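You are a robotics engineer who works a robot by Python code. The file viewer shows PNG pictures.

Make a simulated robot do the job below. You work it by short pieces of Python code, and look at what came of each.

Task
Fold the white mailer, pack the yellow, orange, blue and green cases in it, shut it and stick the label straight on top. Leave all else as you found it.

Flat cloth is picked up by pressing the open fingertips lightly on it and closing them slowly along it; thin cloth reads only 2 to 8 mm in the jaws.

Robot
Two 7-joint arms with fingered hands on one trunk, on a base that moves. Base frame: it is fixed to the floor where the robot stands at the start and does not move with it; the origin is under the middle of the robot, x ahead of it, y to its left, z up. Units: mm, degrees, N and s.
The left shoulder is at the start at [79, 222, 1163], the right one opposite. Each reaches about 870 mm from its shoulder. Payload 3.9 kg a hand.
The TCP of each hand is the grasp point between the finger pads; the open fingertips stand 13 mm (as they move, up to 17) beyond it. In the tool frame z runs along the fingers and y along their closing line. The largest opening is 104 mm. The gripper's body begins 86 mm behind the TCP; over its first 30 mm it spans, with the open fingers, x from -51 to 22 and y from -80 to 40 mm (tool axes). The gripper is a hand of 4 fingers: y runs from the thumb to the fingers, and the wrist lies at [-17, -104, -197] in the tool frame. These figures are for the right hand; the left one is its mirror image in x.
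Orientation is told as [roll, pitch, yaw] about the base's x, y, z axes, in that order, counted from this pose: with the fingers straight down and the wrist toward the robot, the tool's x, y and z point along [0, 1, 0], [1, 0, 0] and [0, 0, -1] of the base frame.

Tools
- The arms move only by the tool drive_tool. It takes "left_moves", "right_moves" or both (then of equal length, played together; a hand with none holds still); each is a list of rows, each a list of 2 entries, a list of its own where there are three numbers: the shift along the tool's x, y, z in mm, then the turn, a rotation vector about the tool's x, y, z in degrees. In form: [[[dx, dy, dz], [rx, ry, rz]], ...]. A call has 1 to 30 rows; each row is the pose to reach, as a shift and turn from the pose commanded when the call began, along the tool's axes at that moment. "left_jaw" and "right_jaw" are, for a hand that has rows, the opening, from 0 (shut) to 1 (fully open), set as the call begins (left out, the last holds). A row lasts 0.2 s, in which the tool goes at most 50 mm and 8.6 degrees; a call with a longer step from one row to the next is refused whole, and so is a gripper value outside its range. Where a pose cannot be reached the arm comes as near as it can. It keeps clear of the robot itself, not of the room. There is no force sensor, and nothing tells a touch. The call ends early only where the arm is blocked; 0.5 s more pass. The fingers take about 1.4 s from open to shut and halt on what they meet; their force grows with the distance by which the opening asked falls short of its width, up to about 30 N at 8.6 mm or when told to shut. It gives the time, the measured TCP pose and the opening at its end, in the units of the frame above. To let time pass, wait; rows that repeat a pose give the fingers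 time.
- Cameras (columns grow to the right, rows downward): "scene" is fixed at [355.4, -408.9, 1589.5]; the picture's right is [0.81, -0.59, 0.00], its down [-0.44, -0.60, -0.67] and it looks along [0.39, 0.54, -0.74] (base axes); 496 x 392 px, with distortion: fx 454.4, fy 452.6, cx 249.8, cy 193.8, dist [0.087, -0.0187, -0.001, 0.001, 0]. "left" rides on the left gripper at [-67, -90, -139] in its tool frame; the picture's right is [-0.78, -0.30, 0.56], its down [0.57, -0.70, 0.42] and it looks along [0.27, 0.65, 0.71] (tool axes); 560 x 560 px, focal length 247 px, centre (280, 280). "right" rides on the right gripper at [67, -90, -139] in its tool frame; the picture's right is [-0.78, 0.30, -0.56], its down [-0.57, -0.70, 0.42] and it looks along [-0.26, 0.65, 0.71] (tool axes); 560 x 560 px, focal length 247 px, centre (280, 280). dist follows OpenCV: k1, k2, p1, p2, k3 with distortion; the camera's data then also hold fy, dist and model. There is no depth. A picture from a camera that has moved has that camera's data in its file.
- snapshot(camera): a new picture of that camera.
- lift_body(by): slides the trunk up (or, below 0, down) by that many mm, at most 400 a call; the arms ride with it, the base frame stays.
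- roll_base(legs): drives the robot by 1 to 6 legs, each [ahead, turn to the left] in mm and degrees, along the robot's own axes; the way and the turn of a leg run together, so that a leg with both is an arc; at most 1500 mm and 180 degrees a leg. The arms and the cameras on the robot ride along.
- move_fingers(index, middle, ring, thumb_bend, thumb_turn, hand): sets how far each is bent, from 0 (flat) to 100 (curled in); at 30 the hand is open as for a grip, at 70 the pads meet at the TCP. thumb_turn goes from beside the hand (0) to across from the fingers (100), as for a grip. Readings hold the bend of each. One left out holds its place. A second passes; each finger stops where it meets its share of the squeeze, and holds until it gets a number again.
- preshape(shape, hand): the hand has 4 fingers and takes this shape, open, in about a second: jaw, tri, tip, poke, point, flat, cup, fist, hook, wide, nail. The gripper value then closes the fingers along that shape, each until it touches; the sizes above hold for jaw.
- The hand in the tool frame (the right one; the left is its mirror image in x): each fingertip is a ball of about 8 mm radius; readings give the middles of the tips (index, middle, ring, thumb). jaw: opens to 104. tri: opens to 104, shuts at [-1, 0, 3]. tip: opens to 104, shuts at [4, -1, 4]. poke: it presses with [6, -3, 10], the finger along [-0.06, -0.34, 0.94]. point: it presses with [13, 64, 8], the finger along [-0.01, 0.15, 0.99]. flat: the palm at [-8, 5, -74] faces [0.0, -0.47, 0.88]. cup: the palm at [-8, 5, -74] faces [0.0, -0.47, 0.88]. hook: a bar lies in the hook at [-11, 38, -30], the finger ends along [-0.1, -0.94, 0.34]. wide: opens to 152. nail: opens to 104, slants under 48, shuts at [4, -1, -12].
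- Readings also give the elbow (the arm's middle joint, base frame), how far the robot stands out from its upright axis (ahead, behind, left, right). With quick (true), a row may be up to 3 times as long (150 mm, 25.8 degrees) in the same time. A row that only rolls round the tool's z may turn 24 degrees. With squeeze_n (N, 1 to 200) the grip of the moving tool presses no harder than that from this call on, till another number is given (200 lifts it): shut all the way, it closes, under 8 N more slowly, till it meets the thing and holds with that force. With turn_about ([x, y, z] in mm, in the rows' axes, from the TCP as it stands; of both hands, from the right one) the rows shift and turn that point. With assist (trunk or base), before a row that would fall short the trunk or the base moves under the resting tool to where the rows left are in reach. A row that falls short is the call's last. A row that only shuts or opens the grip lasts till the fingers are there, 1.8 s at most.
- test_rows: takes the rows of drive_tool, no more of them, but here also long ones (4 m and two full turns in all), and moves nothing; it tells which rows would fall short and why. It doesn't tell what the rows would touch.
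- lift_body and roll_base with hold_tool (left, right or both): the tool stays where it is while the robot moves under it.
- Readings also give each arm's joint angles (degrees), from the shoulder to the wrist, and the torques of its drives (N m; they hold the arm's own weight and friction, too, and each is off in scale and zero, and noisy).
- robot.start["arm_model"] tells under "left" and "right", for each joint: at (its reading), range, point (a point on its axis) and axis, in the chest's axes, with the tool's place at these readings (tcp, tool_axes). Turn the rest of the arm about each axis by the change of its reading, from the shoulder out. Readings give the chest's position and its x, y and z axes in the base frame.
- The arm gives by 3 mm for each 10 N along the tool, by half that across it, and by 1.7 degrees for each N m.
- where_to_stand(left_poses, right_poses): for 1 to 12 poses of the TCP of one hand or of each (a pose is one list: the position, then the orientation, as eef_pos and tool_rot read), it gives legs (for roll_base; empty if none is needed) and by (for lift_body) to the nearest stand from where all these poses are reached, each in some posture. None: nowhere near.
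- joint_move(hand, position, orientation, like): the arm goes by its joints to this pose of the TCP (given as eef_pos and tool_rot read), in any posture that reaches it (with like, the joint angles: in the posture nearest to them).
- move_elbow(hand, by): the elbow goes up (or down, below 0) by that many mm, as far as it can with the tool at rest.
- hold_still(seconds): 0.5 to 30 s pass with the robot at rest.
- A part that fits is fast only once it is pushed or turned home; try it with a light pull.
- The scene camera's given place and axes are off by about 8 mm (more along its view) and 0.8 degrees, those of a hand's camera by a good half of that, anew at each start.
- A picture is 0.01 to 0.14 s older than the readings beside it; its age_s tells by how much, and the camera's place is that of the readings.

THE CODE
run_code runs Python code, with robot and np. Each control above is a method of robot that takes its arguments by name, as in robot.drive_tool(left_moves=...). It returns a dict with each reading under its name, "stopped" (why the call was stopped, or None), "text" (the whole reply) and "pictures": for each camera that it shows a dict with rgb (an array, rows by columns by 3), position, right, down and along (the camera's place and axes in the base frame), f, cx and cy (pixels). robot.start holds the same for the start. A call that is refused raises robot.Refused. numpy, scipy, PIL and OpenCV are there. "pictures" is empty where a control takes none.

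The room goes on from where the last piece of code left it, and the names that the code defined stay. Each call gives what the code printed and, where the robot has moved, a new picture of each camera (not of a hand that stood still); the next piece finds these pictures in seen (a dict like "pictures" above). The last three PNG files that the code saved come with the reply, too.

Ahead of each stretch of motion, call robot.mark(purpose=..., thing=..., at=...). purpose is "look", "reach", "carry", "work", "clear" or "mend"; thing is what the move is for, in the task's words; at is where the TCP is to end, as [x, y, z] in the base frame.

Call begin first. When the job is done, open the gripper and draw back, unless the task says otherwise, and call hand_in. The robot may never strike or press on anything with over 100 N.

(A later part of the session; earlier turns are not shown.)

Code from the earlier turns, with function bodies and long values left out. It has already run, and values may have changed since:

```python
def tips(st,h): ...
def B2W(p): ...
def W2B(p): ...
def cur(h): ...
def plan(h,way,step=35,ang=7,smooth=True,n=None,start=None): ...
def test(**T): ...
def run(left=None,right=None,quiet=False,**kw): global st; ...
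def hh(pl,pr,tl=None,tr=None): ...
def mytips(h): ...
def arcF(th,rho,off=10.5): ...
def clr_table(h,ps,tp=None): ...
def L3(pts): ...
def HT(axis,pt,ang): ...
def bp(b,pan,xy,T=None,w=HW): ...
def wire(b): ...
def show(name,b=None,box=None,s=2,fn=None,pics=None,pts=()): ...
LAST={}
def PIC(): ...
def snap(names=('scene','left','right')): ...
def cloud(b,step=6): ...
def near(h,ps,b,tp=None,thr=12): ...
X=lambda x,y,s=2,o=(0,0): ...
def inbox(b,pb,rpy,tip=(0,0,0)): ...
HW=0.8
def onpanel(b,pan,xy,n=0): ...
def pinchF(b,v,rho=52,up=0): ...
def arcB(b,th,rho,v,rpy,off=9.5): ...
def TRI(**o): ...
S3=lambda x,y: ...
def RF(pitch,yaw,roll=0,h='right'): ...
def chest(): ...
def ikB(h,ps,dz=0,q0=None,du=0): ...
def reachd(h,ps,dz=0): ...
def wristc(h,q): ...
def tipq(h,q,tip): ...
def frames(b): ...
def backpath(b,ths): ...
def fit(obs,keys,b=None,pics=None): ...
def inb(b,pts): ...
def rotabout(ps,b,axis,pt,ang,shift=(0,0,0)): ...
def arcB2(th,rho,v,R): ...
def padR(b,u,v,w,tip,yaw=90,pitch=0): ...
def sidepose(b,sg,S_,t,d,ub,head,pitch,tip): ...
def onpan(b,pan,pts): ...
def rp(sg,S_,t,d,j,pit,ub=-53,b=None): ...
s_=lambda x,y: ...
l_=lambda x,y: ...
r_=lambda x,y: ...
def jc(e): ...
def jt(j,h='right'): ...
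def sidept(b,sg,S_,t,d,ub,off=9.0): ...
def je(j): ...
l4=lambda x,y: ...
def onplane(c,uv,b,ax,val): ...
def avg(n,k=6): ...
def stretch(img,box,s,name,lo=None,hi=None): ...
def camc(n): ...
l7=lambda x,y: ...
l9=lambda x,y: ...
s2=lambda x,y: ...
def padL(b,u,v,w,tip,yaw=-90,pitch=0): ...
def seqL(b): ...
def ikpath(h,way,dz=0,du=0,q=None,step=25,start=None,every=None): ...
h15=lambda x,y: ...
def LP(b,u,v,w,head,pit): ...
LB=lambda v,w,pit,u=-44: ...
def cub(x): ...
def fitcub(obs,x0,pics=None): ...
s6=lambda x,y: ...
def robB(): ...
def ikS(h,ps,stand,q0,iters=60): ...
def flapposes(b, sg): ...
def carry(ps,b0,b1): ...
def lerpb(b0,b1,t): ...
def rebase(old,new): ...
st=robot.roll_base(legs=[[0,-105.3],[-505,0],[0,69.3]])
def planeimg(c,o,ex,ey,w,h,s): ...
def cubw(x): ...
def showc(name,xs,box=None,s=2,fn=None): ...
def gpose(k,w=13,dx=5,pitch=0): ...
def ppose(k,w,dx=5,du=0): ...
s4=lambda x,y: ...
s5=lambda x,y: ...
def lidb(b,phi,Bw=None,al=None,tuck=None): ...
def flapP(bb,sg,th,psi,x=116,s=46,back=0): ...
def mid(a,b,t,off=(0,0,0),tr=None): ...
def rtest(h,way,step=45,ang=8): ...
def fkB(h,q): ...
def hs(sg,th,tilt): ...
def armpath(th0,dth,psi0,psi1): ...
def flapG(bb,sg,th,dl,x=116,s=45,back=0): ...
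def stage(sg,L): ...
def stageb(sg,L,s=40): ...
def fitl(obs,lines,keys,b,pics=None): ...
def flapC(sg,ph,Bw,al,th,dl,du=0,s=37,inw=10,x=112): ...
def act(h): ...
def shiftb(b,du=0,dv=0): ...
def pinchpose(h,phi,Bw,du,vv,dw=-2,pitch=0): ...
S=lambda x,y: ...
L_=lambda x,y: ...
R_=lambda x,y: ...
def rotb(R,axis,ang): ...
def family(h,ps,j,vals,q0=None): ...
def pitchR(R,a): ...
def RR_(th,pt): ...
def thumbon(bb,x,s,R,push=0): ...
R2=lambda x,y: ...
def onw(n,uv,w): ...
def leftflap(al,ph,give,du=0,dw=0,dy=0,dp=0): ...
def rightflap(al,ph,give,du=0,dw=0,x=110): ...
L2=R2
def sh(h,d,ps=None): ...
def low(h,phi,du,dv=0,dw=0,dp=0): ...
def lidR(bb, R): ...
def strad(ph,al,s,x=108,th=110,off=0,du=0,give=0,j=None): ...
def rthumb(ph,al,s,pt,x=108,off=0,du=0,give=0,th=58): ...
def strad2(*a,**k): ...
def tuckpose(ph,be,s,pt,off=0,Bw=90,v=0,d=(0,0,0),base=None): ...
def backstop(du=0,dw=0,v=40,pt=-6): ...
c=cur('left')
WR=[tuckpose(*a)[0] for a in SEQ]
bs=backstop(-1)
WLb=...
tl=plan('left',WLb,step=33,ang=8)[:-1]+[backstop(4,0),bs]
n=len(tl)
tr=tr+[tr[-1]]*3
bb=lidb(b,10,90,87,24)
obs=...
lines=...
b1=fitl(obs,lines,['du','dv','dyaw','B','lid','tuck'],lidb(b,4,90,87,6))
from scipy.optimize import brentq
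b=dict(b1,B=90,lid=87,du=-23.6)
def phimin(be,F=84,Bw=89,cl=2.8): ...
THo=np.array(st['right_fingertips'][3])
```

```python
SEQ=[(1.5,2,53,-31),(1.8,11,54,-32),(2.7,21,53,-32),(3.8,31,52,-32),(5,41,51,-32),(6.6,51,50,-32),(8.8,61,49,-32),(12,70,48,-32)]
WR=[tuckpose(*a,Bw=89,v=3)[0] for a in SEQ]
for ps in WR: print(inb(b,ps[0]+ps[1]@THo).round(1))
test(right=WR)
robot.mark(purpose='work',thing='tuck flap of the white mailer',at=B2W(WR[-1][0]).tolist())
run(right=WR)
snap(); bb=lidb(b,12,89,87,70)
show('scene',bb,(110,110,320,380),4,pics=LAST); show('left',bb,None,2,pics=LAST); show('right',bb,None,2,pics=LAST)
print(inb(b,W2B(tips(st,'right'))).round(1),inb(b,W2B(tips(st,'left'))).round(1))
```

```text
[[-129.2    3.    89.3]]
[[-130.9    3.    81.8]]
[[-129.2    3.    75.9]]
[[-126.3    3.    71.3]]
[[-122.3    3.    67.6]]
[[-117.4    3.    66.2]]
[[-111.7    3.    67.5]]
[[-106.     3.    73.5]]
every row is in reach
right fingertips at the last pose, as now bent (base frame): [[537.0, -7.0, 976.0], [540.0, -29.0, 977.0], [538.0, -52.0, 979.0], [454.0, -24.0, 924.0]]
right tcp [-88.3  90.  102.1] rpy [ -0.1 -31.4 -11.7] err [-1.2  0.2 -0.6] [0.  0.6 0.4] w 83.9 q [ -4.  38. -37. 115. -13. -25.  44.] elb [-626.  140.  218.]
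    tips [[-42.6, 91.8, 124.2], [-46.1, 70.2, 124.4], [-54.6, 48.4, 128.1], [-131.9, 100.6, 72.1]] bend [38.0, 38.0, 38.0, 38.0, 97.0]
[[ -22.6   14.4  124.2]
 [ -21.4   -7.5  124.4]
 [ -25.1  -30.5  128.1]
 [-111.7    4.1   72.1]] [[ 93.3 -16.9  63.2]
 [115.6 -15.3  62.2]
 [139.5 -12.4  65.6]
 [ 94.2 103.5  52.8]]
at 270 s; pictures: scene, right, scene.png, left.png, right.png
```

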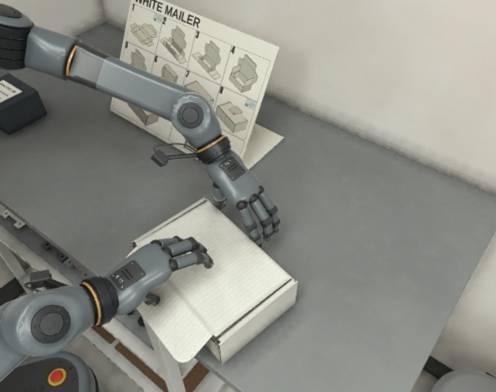

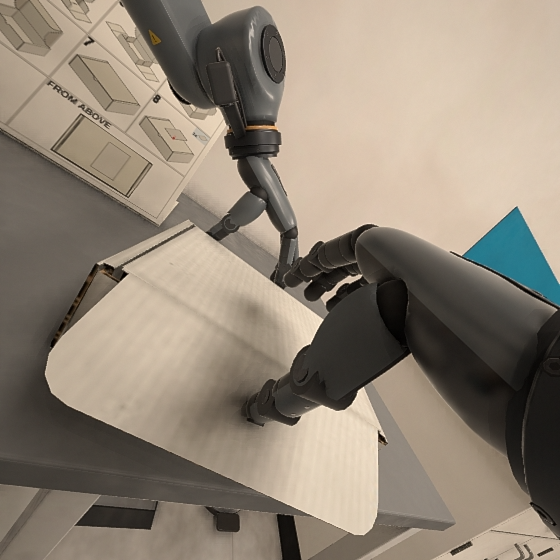

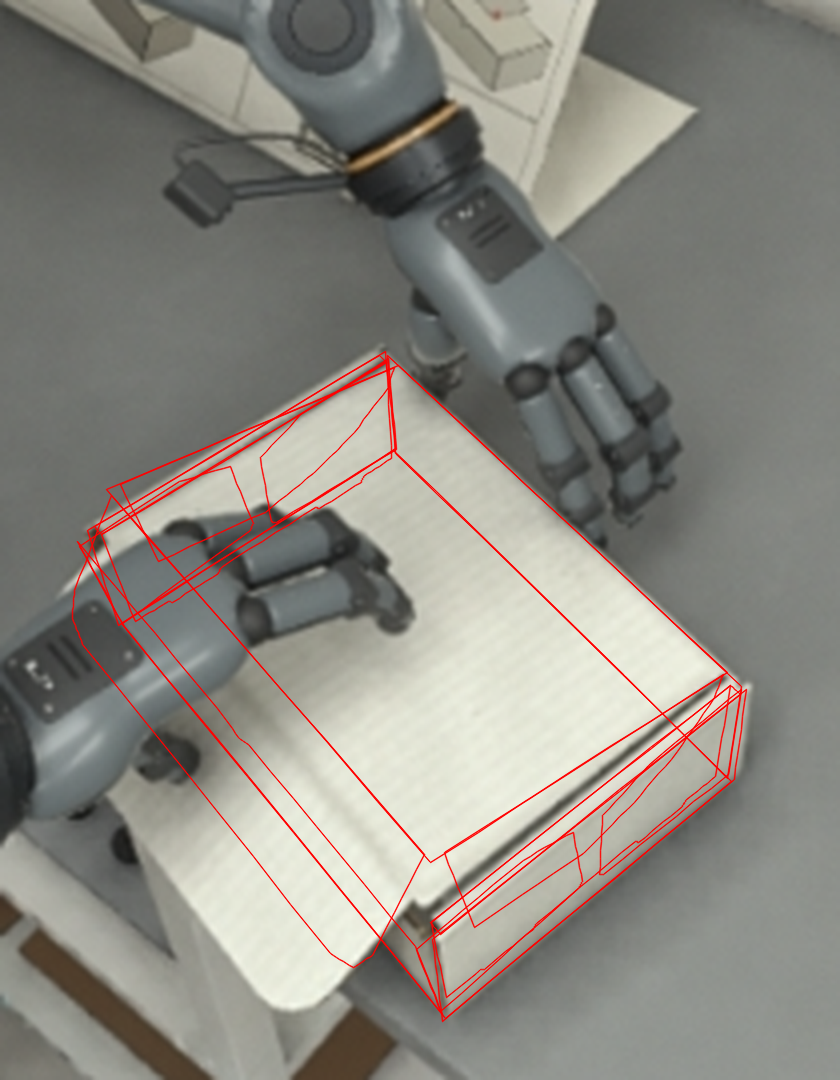

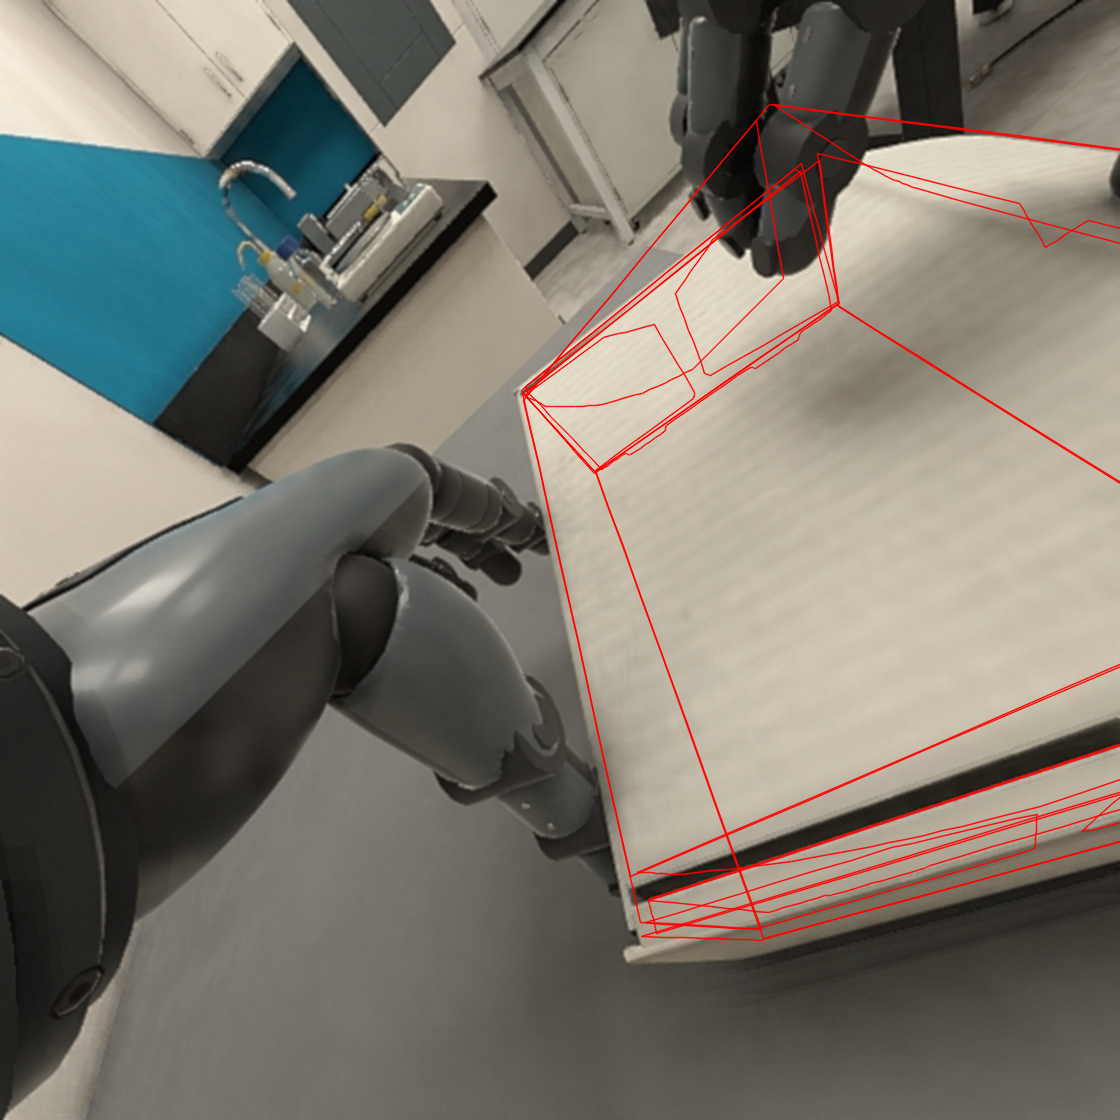

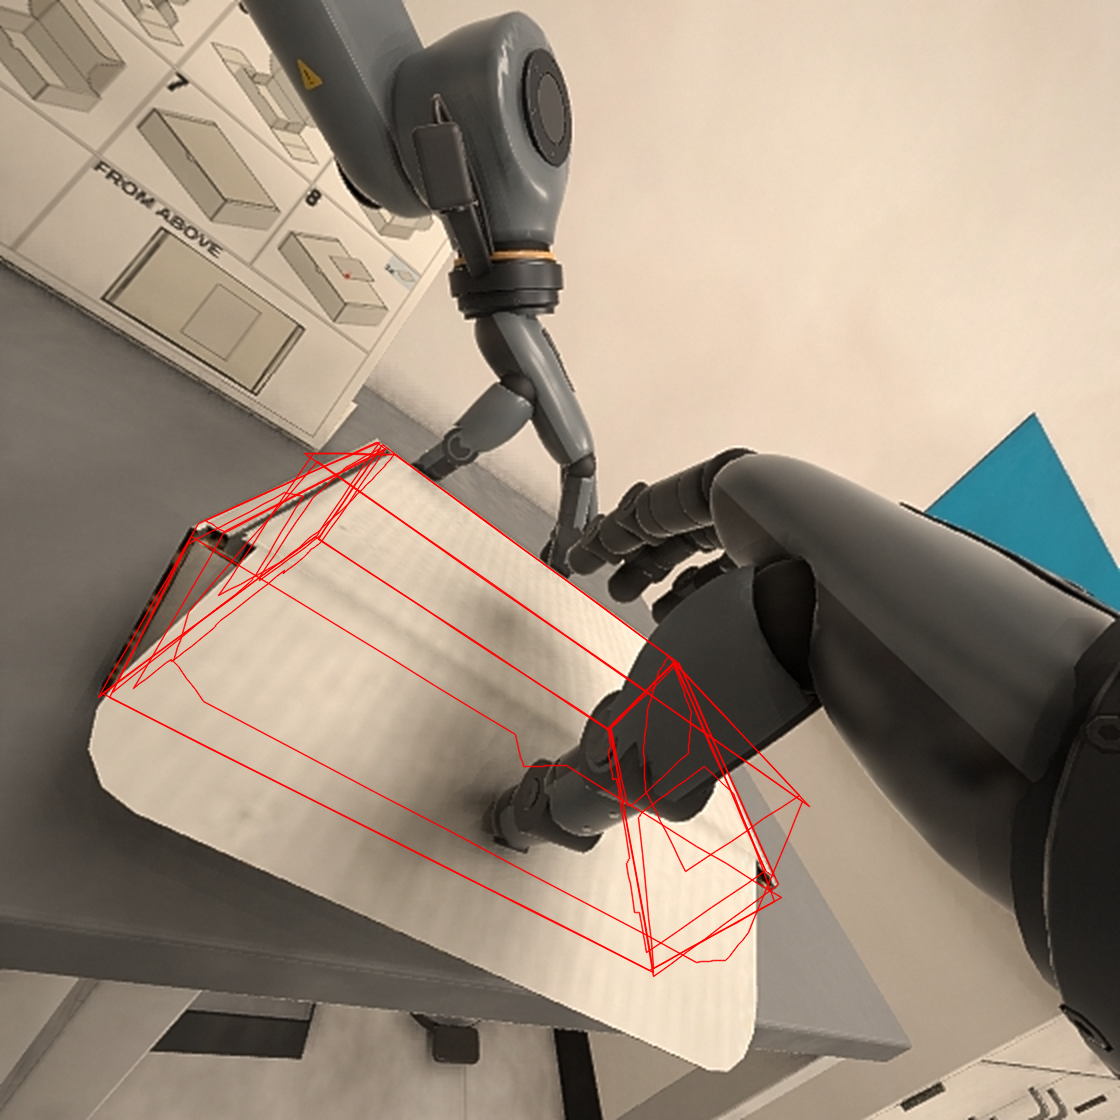

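```python
obs=[('scene','lid',(315,-114),S(424,905)),('scene','SR',(82.5,-201),S(752,688)),('scene','SR',(-82.5,-201),S(436,928)),('scene','SR',(-82.5,-125.2),S(443,1012)),
('left','SL',(82.5,201),L2(626,958)),('left','lid',(156.5,-114),L2(519,392)),('right','SL',(82.5,201),R2(378,440)),('right','SL',(-82.5,201),R2(193,527)),('right','lid',(315,114),R2(248,542)),('right','SL',(-82.5,125.2),R2(98,690)),('right','SR',(-82.5,-201),R2(774,886))]
lines=[('right','tuck',(382,90),(382,-90),R2(300,888)),('right','tuck',(382,90),(382,-90),R2(650,1043)),('scene','tuck',(382,90),(382,-90),S(185,905)),('scene','tuck',(315,-110),(368,-110),S(350,972)),('right','tuck',(315,110),(368,110),R2(150,650)),('right','tuck',(315,-110),(368,-110),R2(756,980))]
b1=fitl(obs,lines,['du','dv','dyaw','B','lid','tuck'],lidb(b,4,90,87,30))
show('scene',b1,(110,110,320,380),4,pics=LAST); show('right',b1,(30,200,450,550),2.8,pics=LAST)
print(onpan(b1,'tuck',W2B(tips(st,'right'))).round(1)-[315,0,0]); print(inb(b1,W2B(tips(st,'left'))).round(1),inb(b1,W2B(tips(st,'right'))).round(1), st['right_fingertips'])
print(st['right_joint torques'] if 'right_joint torques' in st else [k for k in st.keys()])
```

```text
{'du': -21.5, 'dv': 73.1, 'dyaw': -11.9, 'B': 93.3, 'lid': 86.3, 'tuck': 26.0} phi 0.4 res [1.8 1.5 1.5 1.4 9.1 4.9 0.3 4.8 4.8 2.  4.5 0.8 0.2 0.5 0.5 3.2 0.9]
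[[-72.   14.  -16.8]
 [-73.1  -7.9 -16.5]
 [-71.2 -30.9 -21.4]
 [ 31.    4.1  -8.3]]
[[ 91.2 -17.9  63.2]
 [113.4 -16.4  62.2]
 [137.3 -13.6  65.6]
 [ 92.6 102.5  52.8]] [[ -24.6   14.   124.2]
 [ -23.5   -7.9  124.4]
 [ -27.3  -30.9  128.1]
 [-113.7    4.1   72.1]] [[11.1, 49.4, 4.2], [-10.8, 50.4, 4.6], [-33.8, 49.0, -0.5], [1.5, -53.9, 2.3]]
[6.37, 2.53, 4.58, 6.87, -1.18, 1.17, 0.11]
at 270 s; pictures: scene.png, right.png
```

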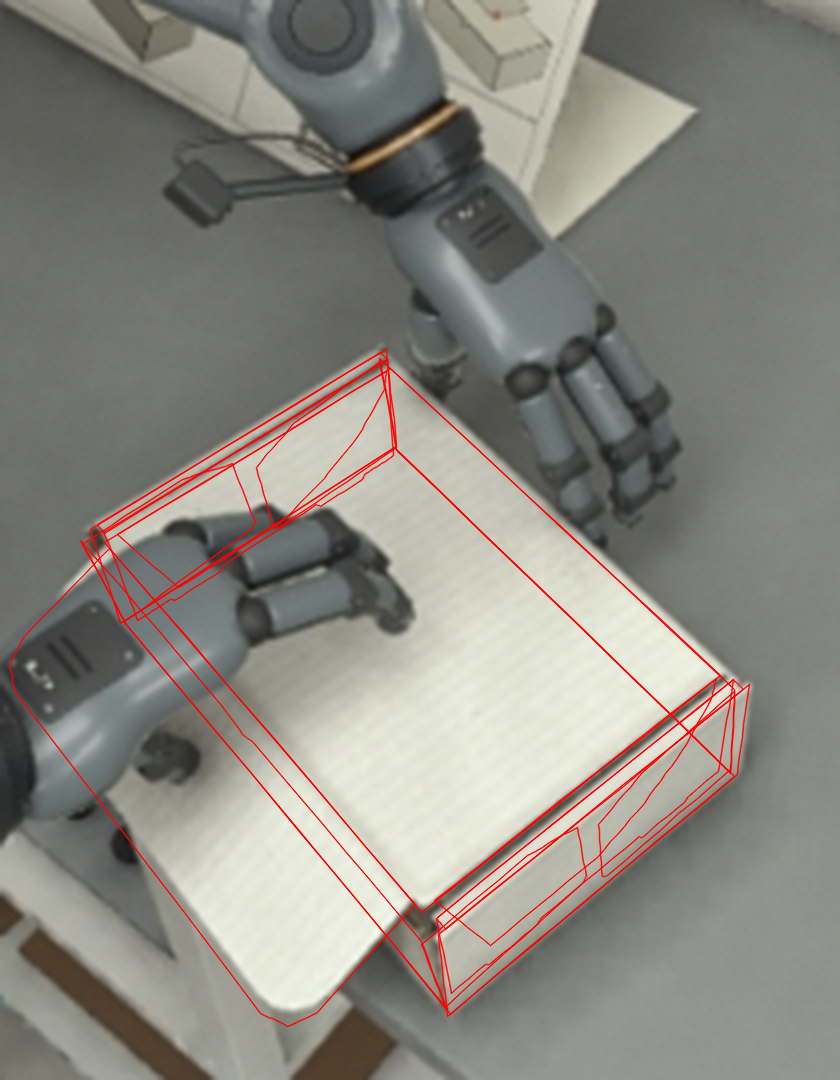

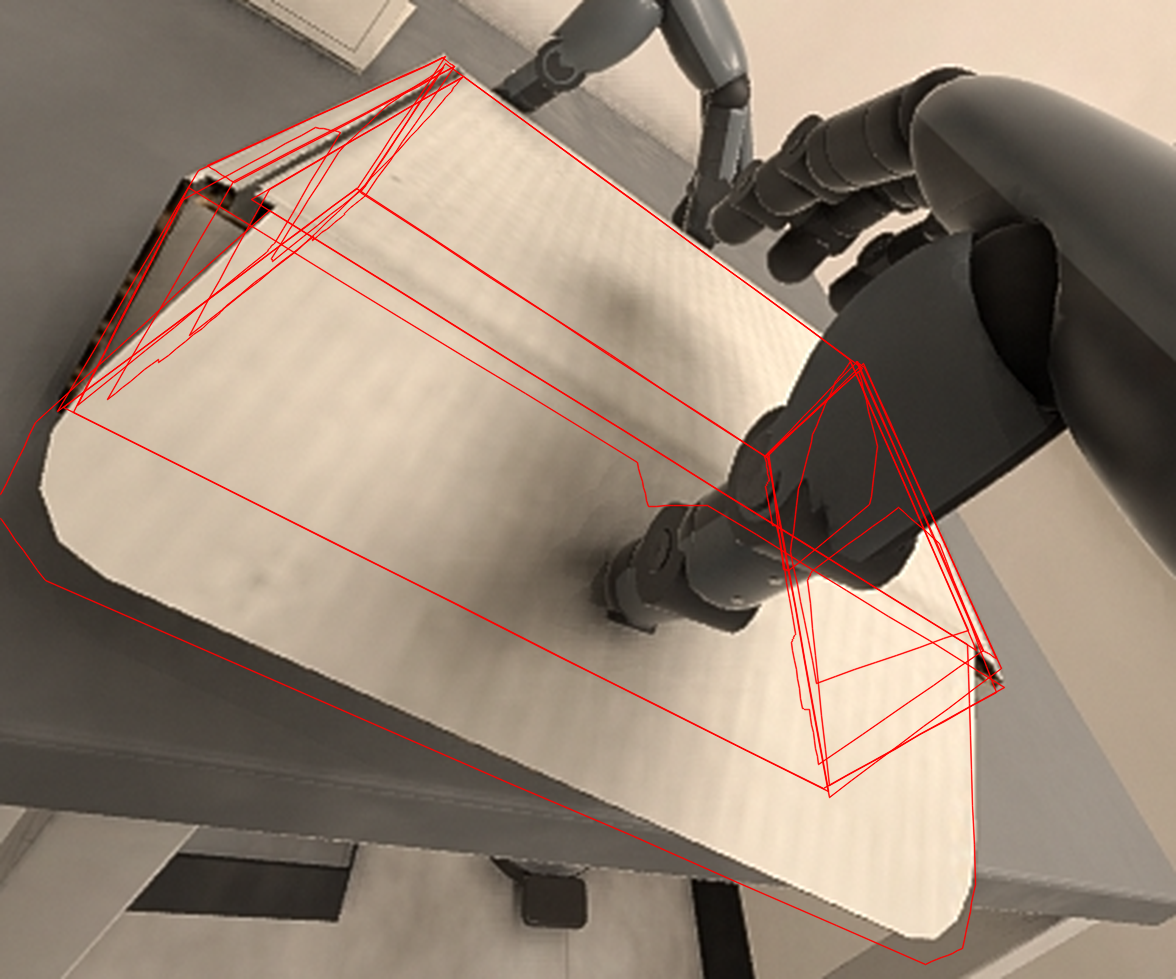

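```python
b=dict(b1,F=89); BA=dict(b); BOX=dict(b); G0=frames(b)['base']; JR=1.0; THo=np.array([0.5,-60,1.])
def thumbat(p,pt): return inbox(b,p,[0,pt,0],THo)
print(inb(b,cur('right')[0]+cur('right')[1]@THo))
SEQ=[(1.8,16,54,-31,-1),(2.2,29,54,-31,-2),(3,41,54,-31,-2.5),(3.9,52,54,-31,-3),(5.2,62,53,-31,-3),(7.2,71,52,-31,-3)]
WR=[thumbat((-120,3,78),-32),thumbat((-127,3,88),-32),thumbat((-135,3,87),-31)]+[tuckpose(*a,Bw=90,v=3)[0] for a in SEQ]
for ps,a in zip(WR,[(1,20),(1,3),(1,3)]+SEQ): print(inb(b,ps[0]+ps[1]@THo).round(1),near('right',ps,lidb(b,a[0],90,87,a[1]),jt(1),16),clr_table('right',ps),hh(act('left'),ps,mytips('left'),jt(1))[0])
test(right=WR)
robot.mark(purpose='work',thing='tuck flap of the white mailer',at=B2W(WR[-1][0]).tolist())
run(right=WR,right_jaw=1)
snap(); bb=lidb(b,7,90,87,71)
show('scene',bb,(110,110,320,380),4,pics=LAST); show('left',bb,None,2,pics=LAST); show('right',bb,None,2,pics=LAST)
print(inb(b,W2B(tips(st,'right'))).round(1),inb(b,W2B(tips(st,'left'))).round(1))
```

```text
[[-118.1    3.6   70. ]]
[[-120.    3.   78.]] {'thumb-tuck': 4} (70.0, 'thumb') 85.8
[[-127.    3.   88.]] {'thumb-tuck': 2} (80.1, 'thumb') 93.2
[[-135.    3.   87.]] {'thumb-tuck': 1} (79.8, 'thumb') 99.9
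[[-131.8    3.    76.1]] {'thumb-tuck': 0} (68.6, 'thumb') 96.6
[[-128.9    3.    64.6]] {'thumb-tuck': -1} (56.8, 'thumb') 94.5
[[-124.     3.    56.7]] {'thumb-tuck': -2} (48.7, 'thumb') 90.3
[[-117.9    3.    51.1]] {'thumb-tuck': -2} (43.1, 'thumb') 84.5
[[-111.1    3.    49.8]] {'mid-lid': 16, 'thumb-tuck': -2} (41.8, 'thumb') 77.8
[[-104.9    3.    52.3]] {'thumb-F': 14, 'thumb-tuck': -2} (44.3, 'thumb') 71.5
every row is in reach
right fingertips at the last pose, as now bent (base frame): [[552.0, -6.0, 957.0], [554.0, -28.0, 957.0], [553.0, -51.0, 960.0], [467.0, -24.0, 906.0]]
right tcp [-74.2  86.6  82.4] rpy [ -0.1 -30.2 -11.9] err [-0.5  0.  -1.6] [ 0.1  0.8 -0.1] w 101.6 q [ -1.  35. -38. 110. -13. -24.  43.] elb [-608.  143.  209.]
    tips [[-21.6, 87.3, 109.9], [-24.5, 65.5, 108.6], [-32.2, 41.5, 111.7], [-129.4, 97.6, 51.6]] bend [31.0, 30.0, 30.0, 20.0, 98.0]
[[  -3.1   13.9  109.9]
 [  -1.4   -8.   108.6]
 [  -4.   -33.1  111.7]
 [-110.7    1.8   51.6]] [[ 91.7 -19.4  64.6]
 [113.9 -17.8  63.6]
 [137.8 -14.8  66.9]
 [ 91.8  99.7  53.7]]
at 274 s; pictures: scene, right, left, scene.png, left.png, right.png
```

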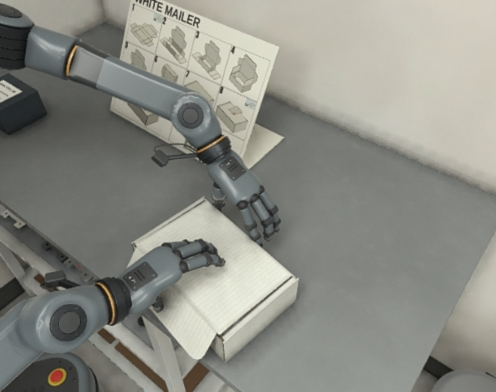

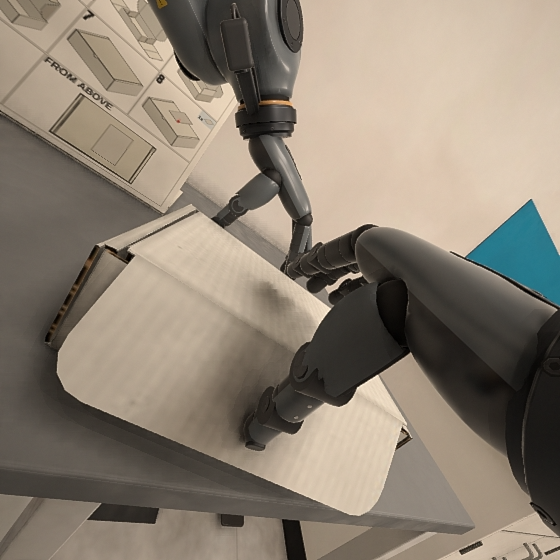

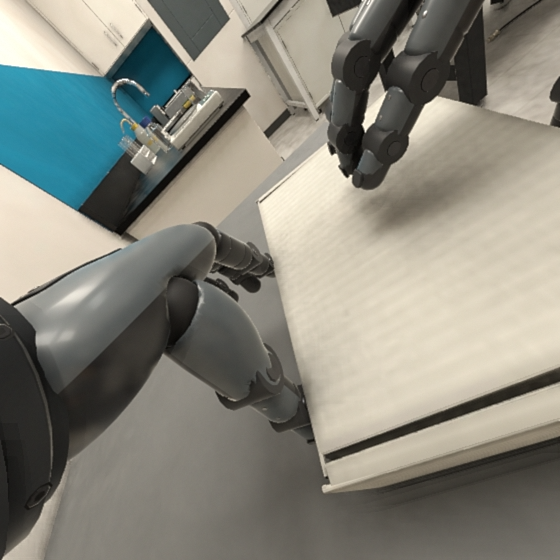

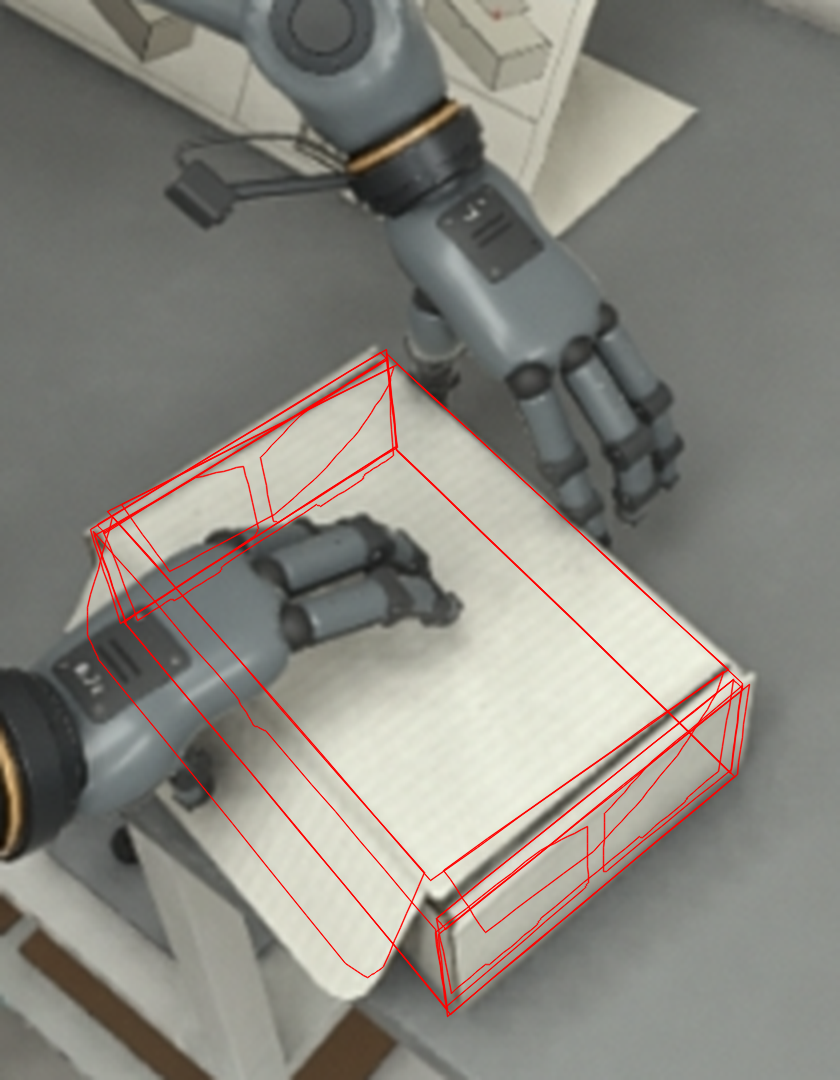

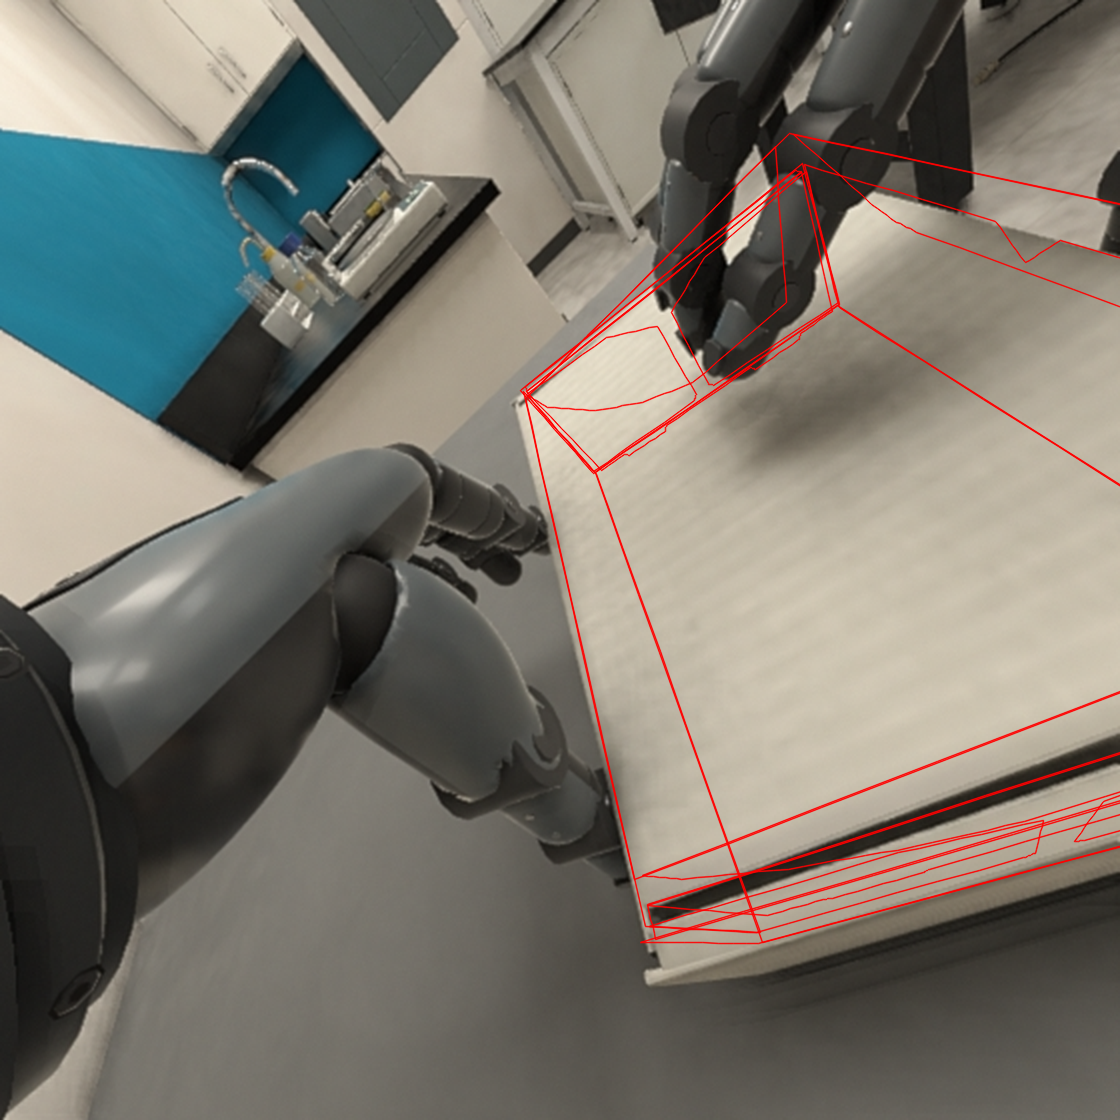

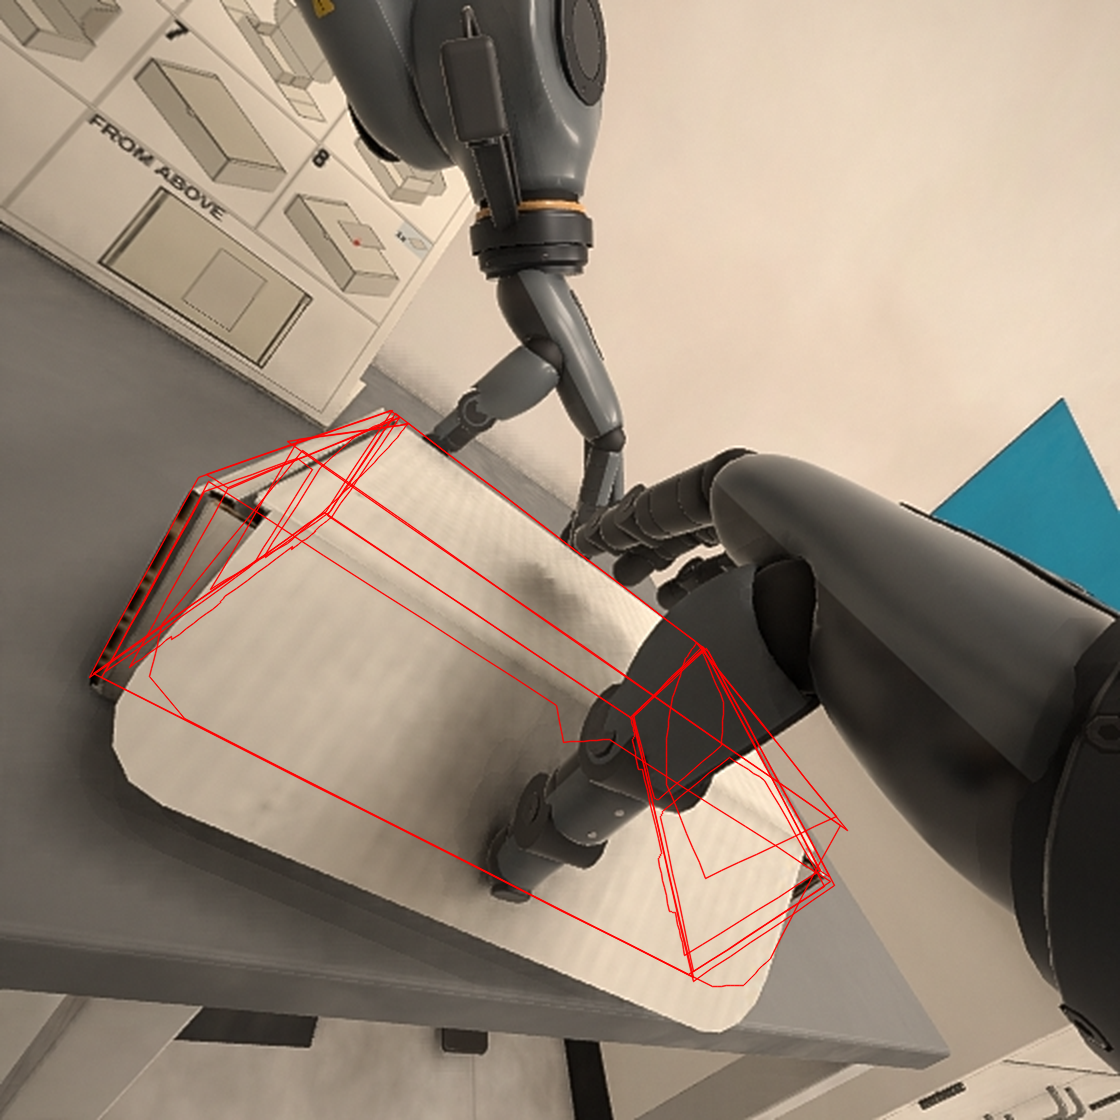

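```python
obs=[('scene','lid',(315,-114),S(438,897)),('scene','SR',(82.5,-201),S(756,678)),('scene','SR',(-82.5,-201),S(452,922)),('scene','SR',(-82.5,-125.2),S(458,1006)),('scene','SL',(82.5,201),S(376,348)),('scene','SL',(-82.5,201),S(86,532)),
('left','SL',(82.5,201),L2(648,978)),('left','lid',(156.5,-114),L2(520,404)),('left','lid',(315,-114),L2(870,192)),('right','SL',(82.5,201),R2(383,408)),('right','SL',(-82.5,201),R2(195,488)),('right','lid',(315,114),R2(255,500)),('right','SL',(-82.5,125.2),R2(90,684)),('right','SR',(-82.5,-201),R2(822,877))]
lines=[('right','tuck',(381,90),(381,-90),R2(300,861)),('right','tuck',(381,90),(381,-90),R2(650,1007)),('scene','tuck',(381,90),(381,-90),S(220,870)),('scene','tuck',(315,-110),(368,-110),S(390,960)),('right','tuck',(315,110),(368,110),R2(170,630)),('right','tuck',(315,-110),(368,-110),R2(775,950))]
b1=fitl(obs,lines,['du','dv','dyaw','B','lid','tuck'],lidb(b,3,90,87,55))
show('scene',b1,(110,110,320,380),4,pics=LAST); show('right',b1,(30,190,450,540),2.8,pics=LAST)
print(onpan(b1,'tuck',W2B(tips(st,'right'))).round(1)-[315,0,0]); print(inb(b1,W2B(tips(st,'left'))).round(1),inb(b1,W2B(tips(st,'right'))).round(1), st['right_fingertips'],st['right_joint torques'])
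```

```text
{'du': -19.2, 'dv': 73.8, 'dyaw': -10.2, 'B': 90.6, 'lid': 89.2, 'tuck': 47.1} phi 0.1 res [ 1.   2.4  1.1  0.8  0.8  0.5  8.8  1.4 39.4  1.8  4.   2.9  1.4  4.2  0.4  0.2  0.5  0.4  3.8  0. ]
[[-74.5  12.8  31.8]
 [-74.2  -9.1  33.5]
 [-74.2 -34.1  28.9]
 [ 41.8   4.   -7.2]]
[[ 88.9 -23.2  64.6]
 [111.2 -22.3  63.6]
 [135.2 -20.1  66.9]
 [ 92.6  95.8  53.7]] [[  -4.8   12.8  109.9]
 [  -3.8   -9.1  108.6]
 [  -7.2  -34.1  111.7]
 [-112.7    4.    51.6]] [[11.5, 58.2, 2.0], [-10.4, 59.0, 4.1], [-35.5, 58.3, 0.1], [-0.7, -64.1, -1.7]] [7.74, 1.82, 5.43, 7.27, -1.39, 1.8, 0.14]
at 274 s; pictures: scene.png, right.png
```

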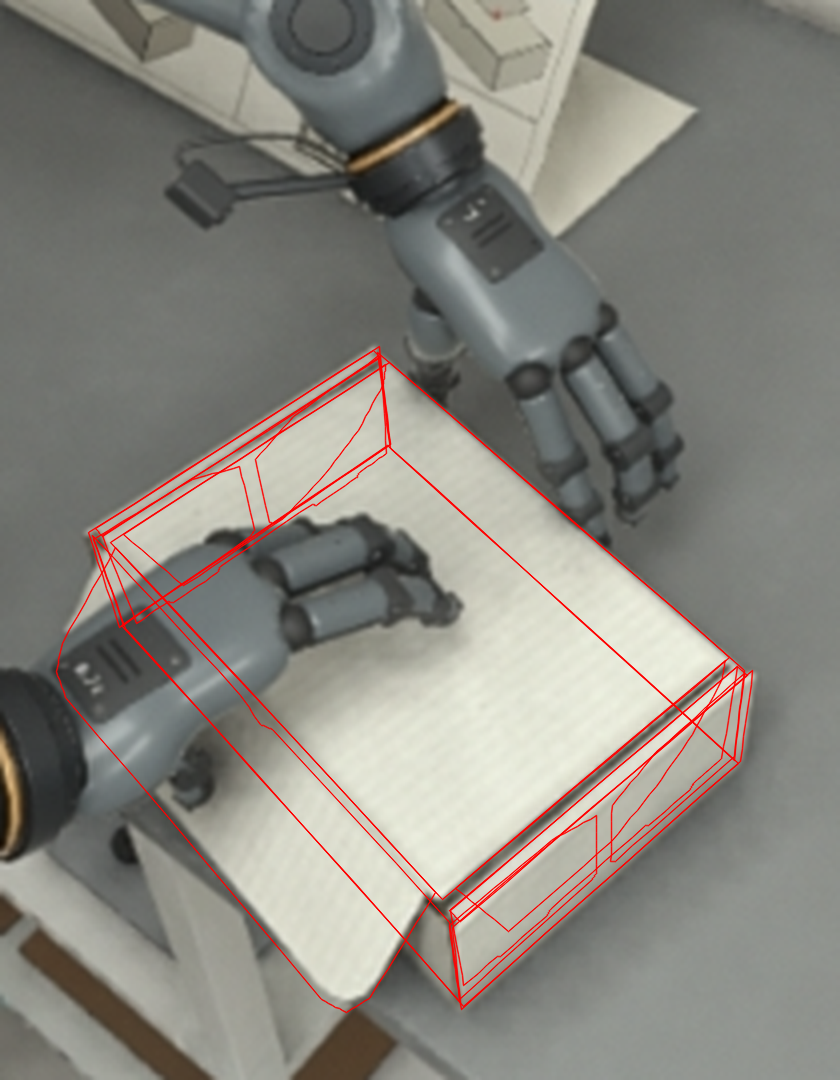

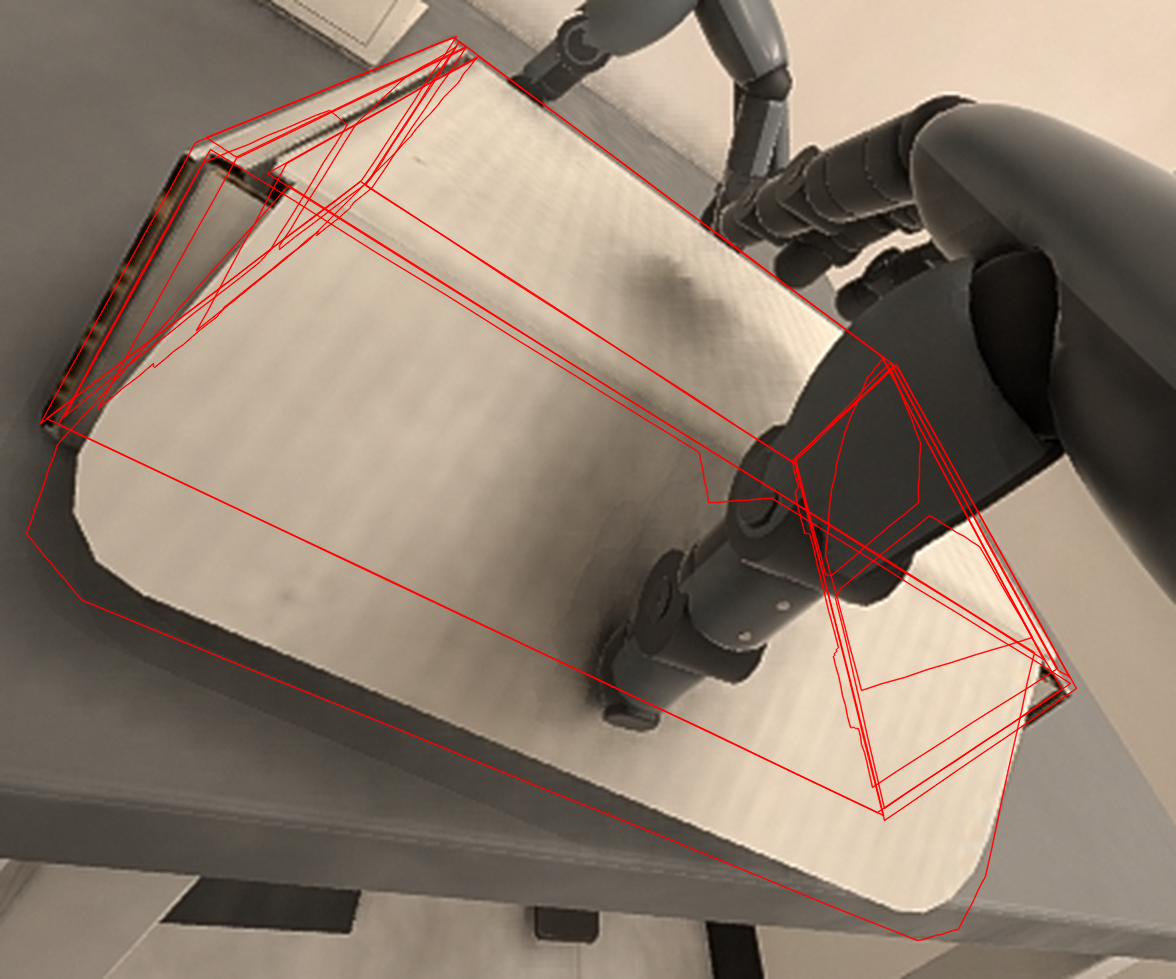

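```python
b=dict(b1,F=90,du=-19.8); BA=dict(b); BOX=dict(b); G0=frames(b)['base']
print(inb(b,cur('right')[0]+cur('right')[1]@THo),inb(b,W2B(tips(st,'right')))[3])
def tcmd(u,w,pt,v=6): 
    p,R=inbox(b,(u+5.5,v,w+1),[0,pt,0],THo); return p,R
WR=[tcmd(-107,52.5,-29.5),tcmd(-103,55,-28),tcmd(-99,59,-26),tcmd(-96,64,-24)]
for ps,a in zip(WR,[(2,56),(4,65),(6,73),(9,81)]): print(inb(b,ps[0]+ps[1]@THo).round(1),near('right',ps,lidb(b,a[0],90,87,a[1]),jt(1),16),hh(act('left'),ps,mytips('left'),jt(1))[0])
robot.mark(purpose='work',thing='tuck flap of the white mailer',at=B2W(WR[-1][0]).tolist())
run(right=WR)
snap(); bb=lidb(b,8,90,87,79)
show('scene',bb,(110,110,320,380),4,pics=LAST); show('left',bb,None,2,pics=LAST); show('right',bb,None,2,pics=LAST)
print(inb(b,W2B(tips(st,'right'))).round(1),inb(b,W2B(tips(st,'left'))).round(1),st['right_joint torques'])
```

```text
[[-106.2    5.2   52.3]] [-112.1    4.1   51.6]
[[-101.5    6.    53.5]] {'thumb-F': 12, 'thumb-tuck': -6} 65.2
[[-97.5   6.   56. ]] {'thumb-F': 8, 'thumb-lid': 13, 'thumb-tuck': -6} 59.7
[[-93.5   6.   60. ]] {'thumb-F': 4, 'thumb-lid': 8, 'thumb-tuck': -6} 53.9
[[-90.5   6.   65. ]] {'thumb-F': 1, 'thumb-lid': 5, 'thumb-tuck': -6} 49.2
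right tcp [-57.7  86.2  87.1] rpy [  0.1 -23.2 -10.2] err [-3.3  0.6 -3.2] [ 0.2  0.8 -0. ] w 95.0 q [ 10.  42. -45. 110.  -1. -34.  44.] elb [-577.   92.  237.]
    tips [[-2.2, 87.8, 108.2], [-4.6, 66.0, 106.6], [-11.2, 41.7, 109.9], [-112.6, 96.1, 61.8]] bend [31.0, 30.0, 30.0, 35.0, 97.0]
[[ 14.8  16.9 108.2]
 [ 16.3  -5.  106.6]
 [ 14.1 -30.1 109.9]
 [-95.2   5.6  61.8]] [[ 92.8 -23.1  64.4]
 [115.  -21.9  63.4]
 [139.  -19.5  66.7]
 [ 95.4  96.   53.9]] [12.78, 2.5, 9.07, 7.39, -2.11, 2.74, 0.22]
at 276 s; pictures: scene, right, scene.png, left.png, right.png
```

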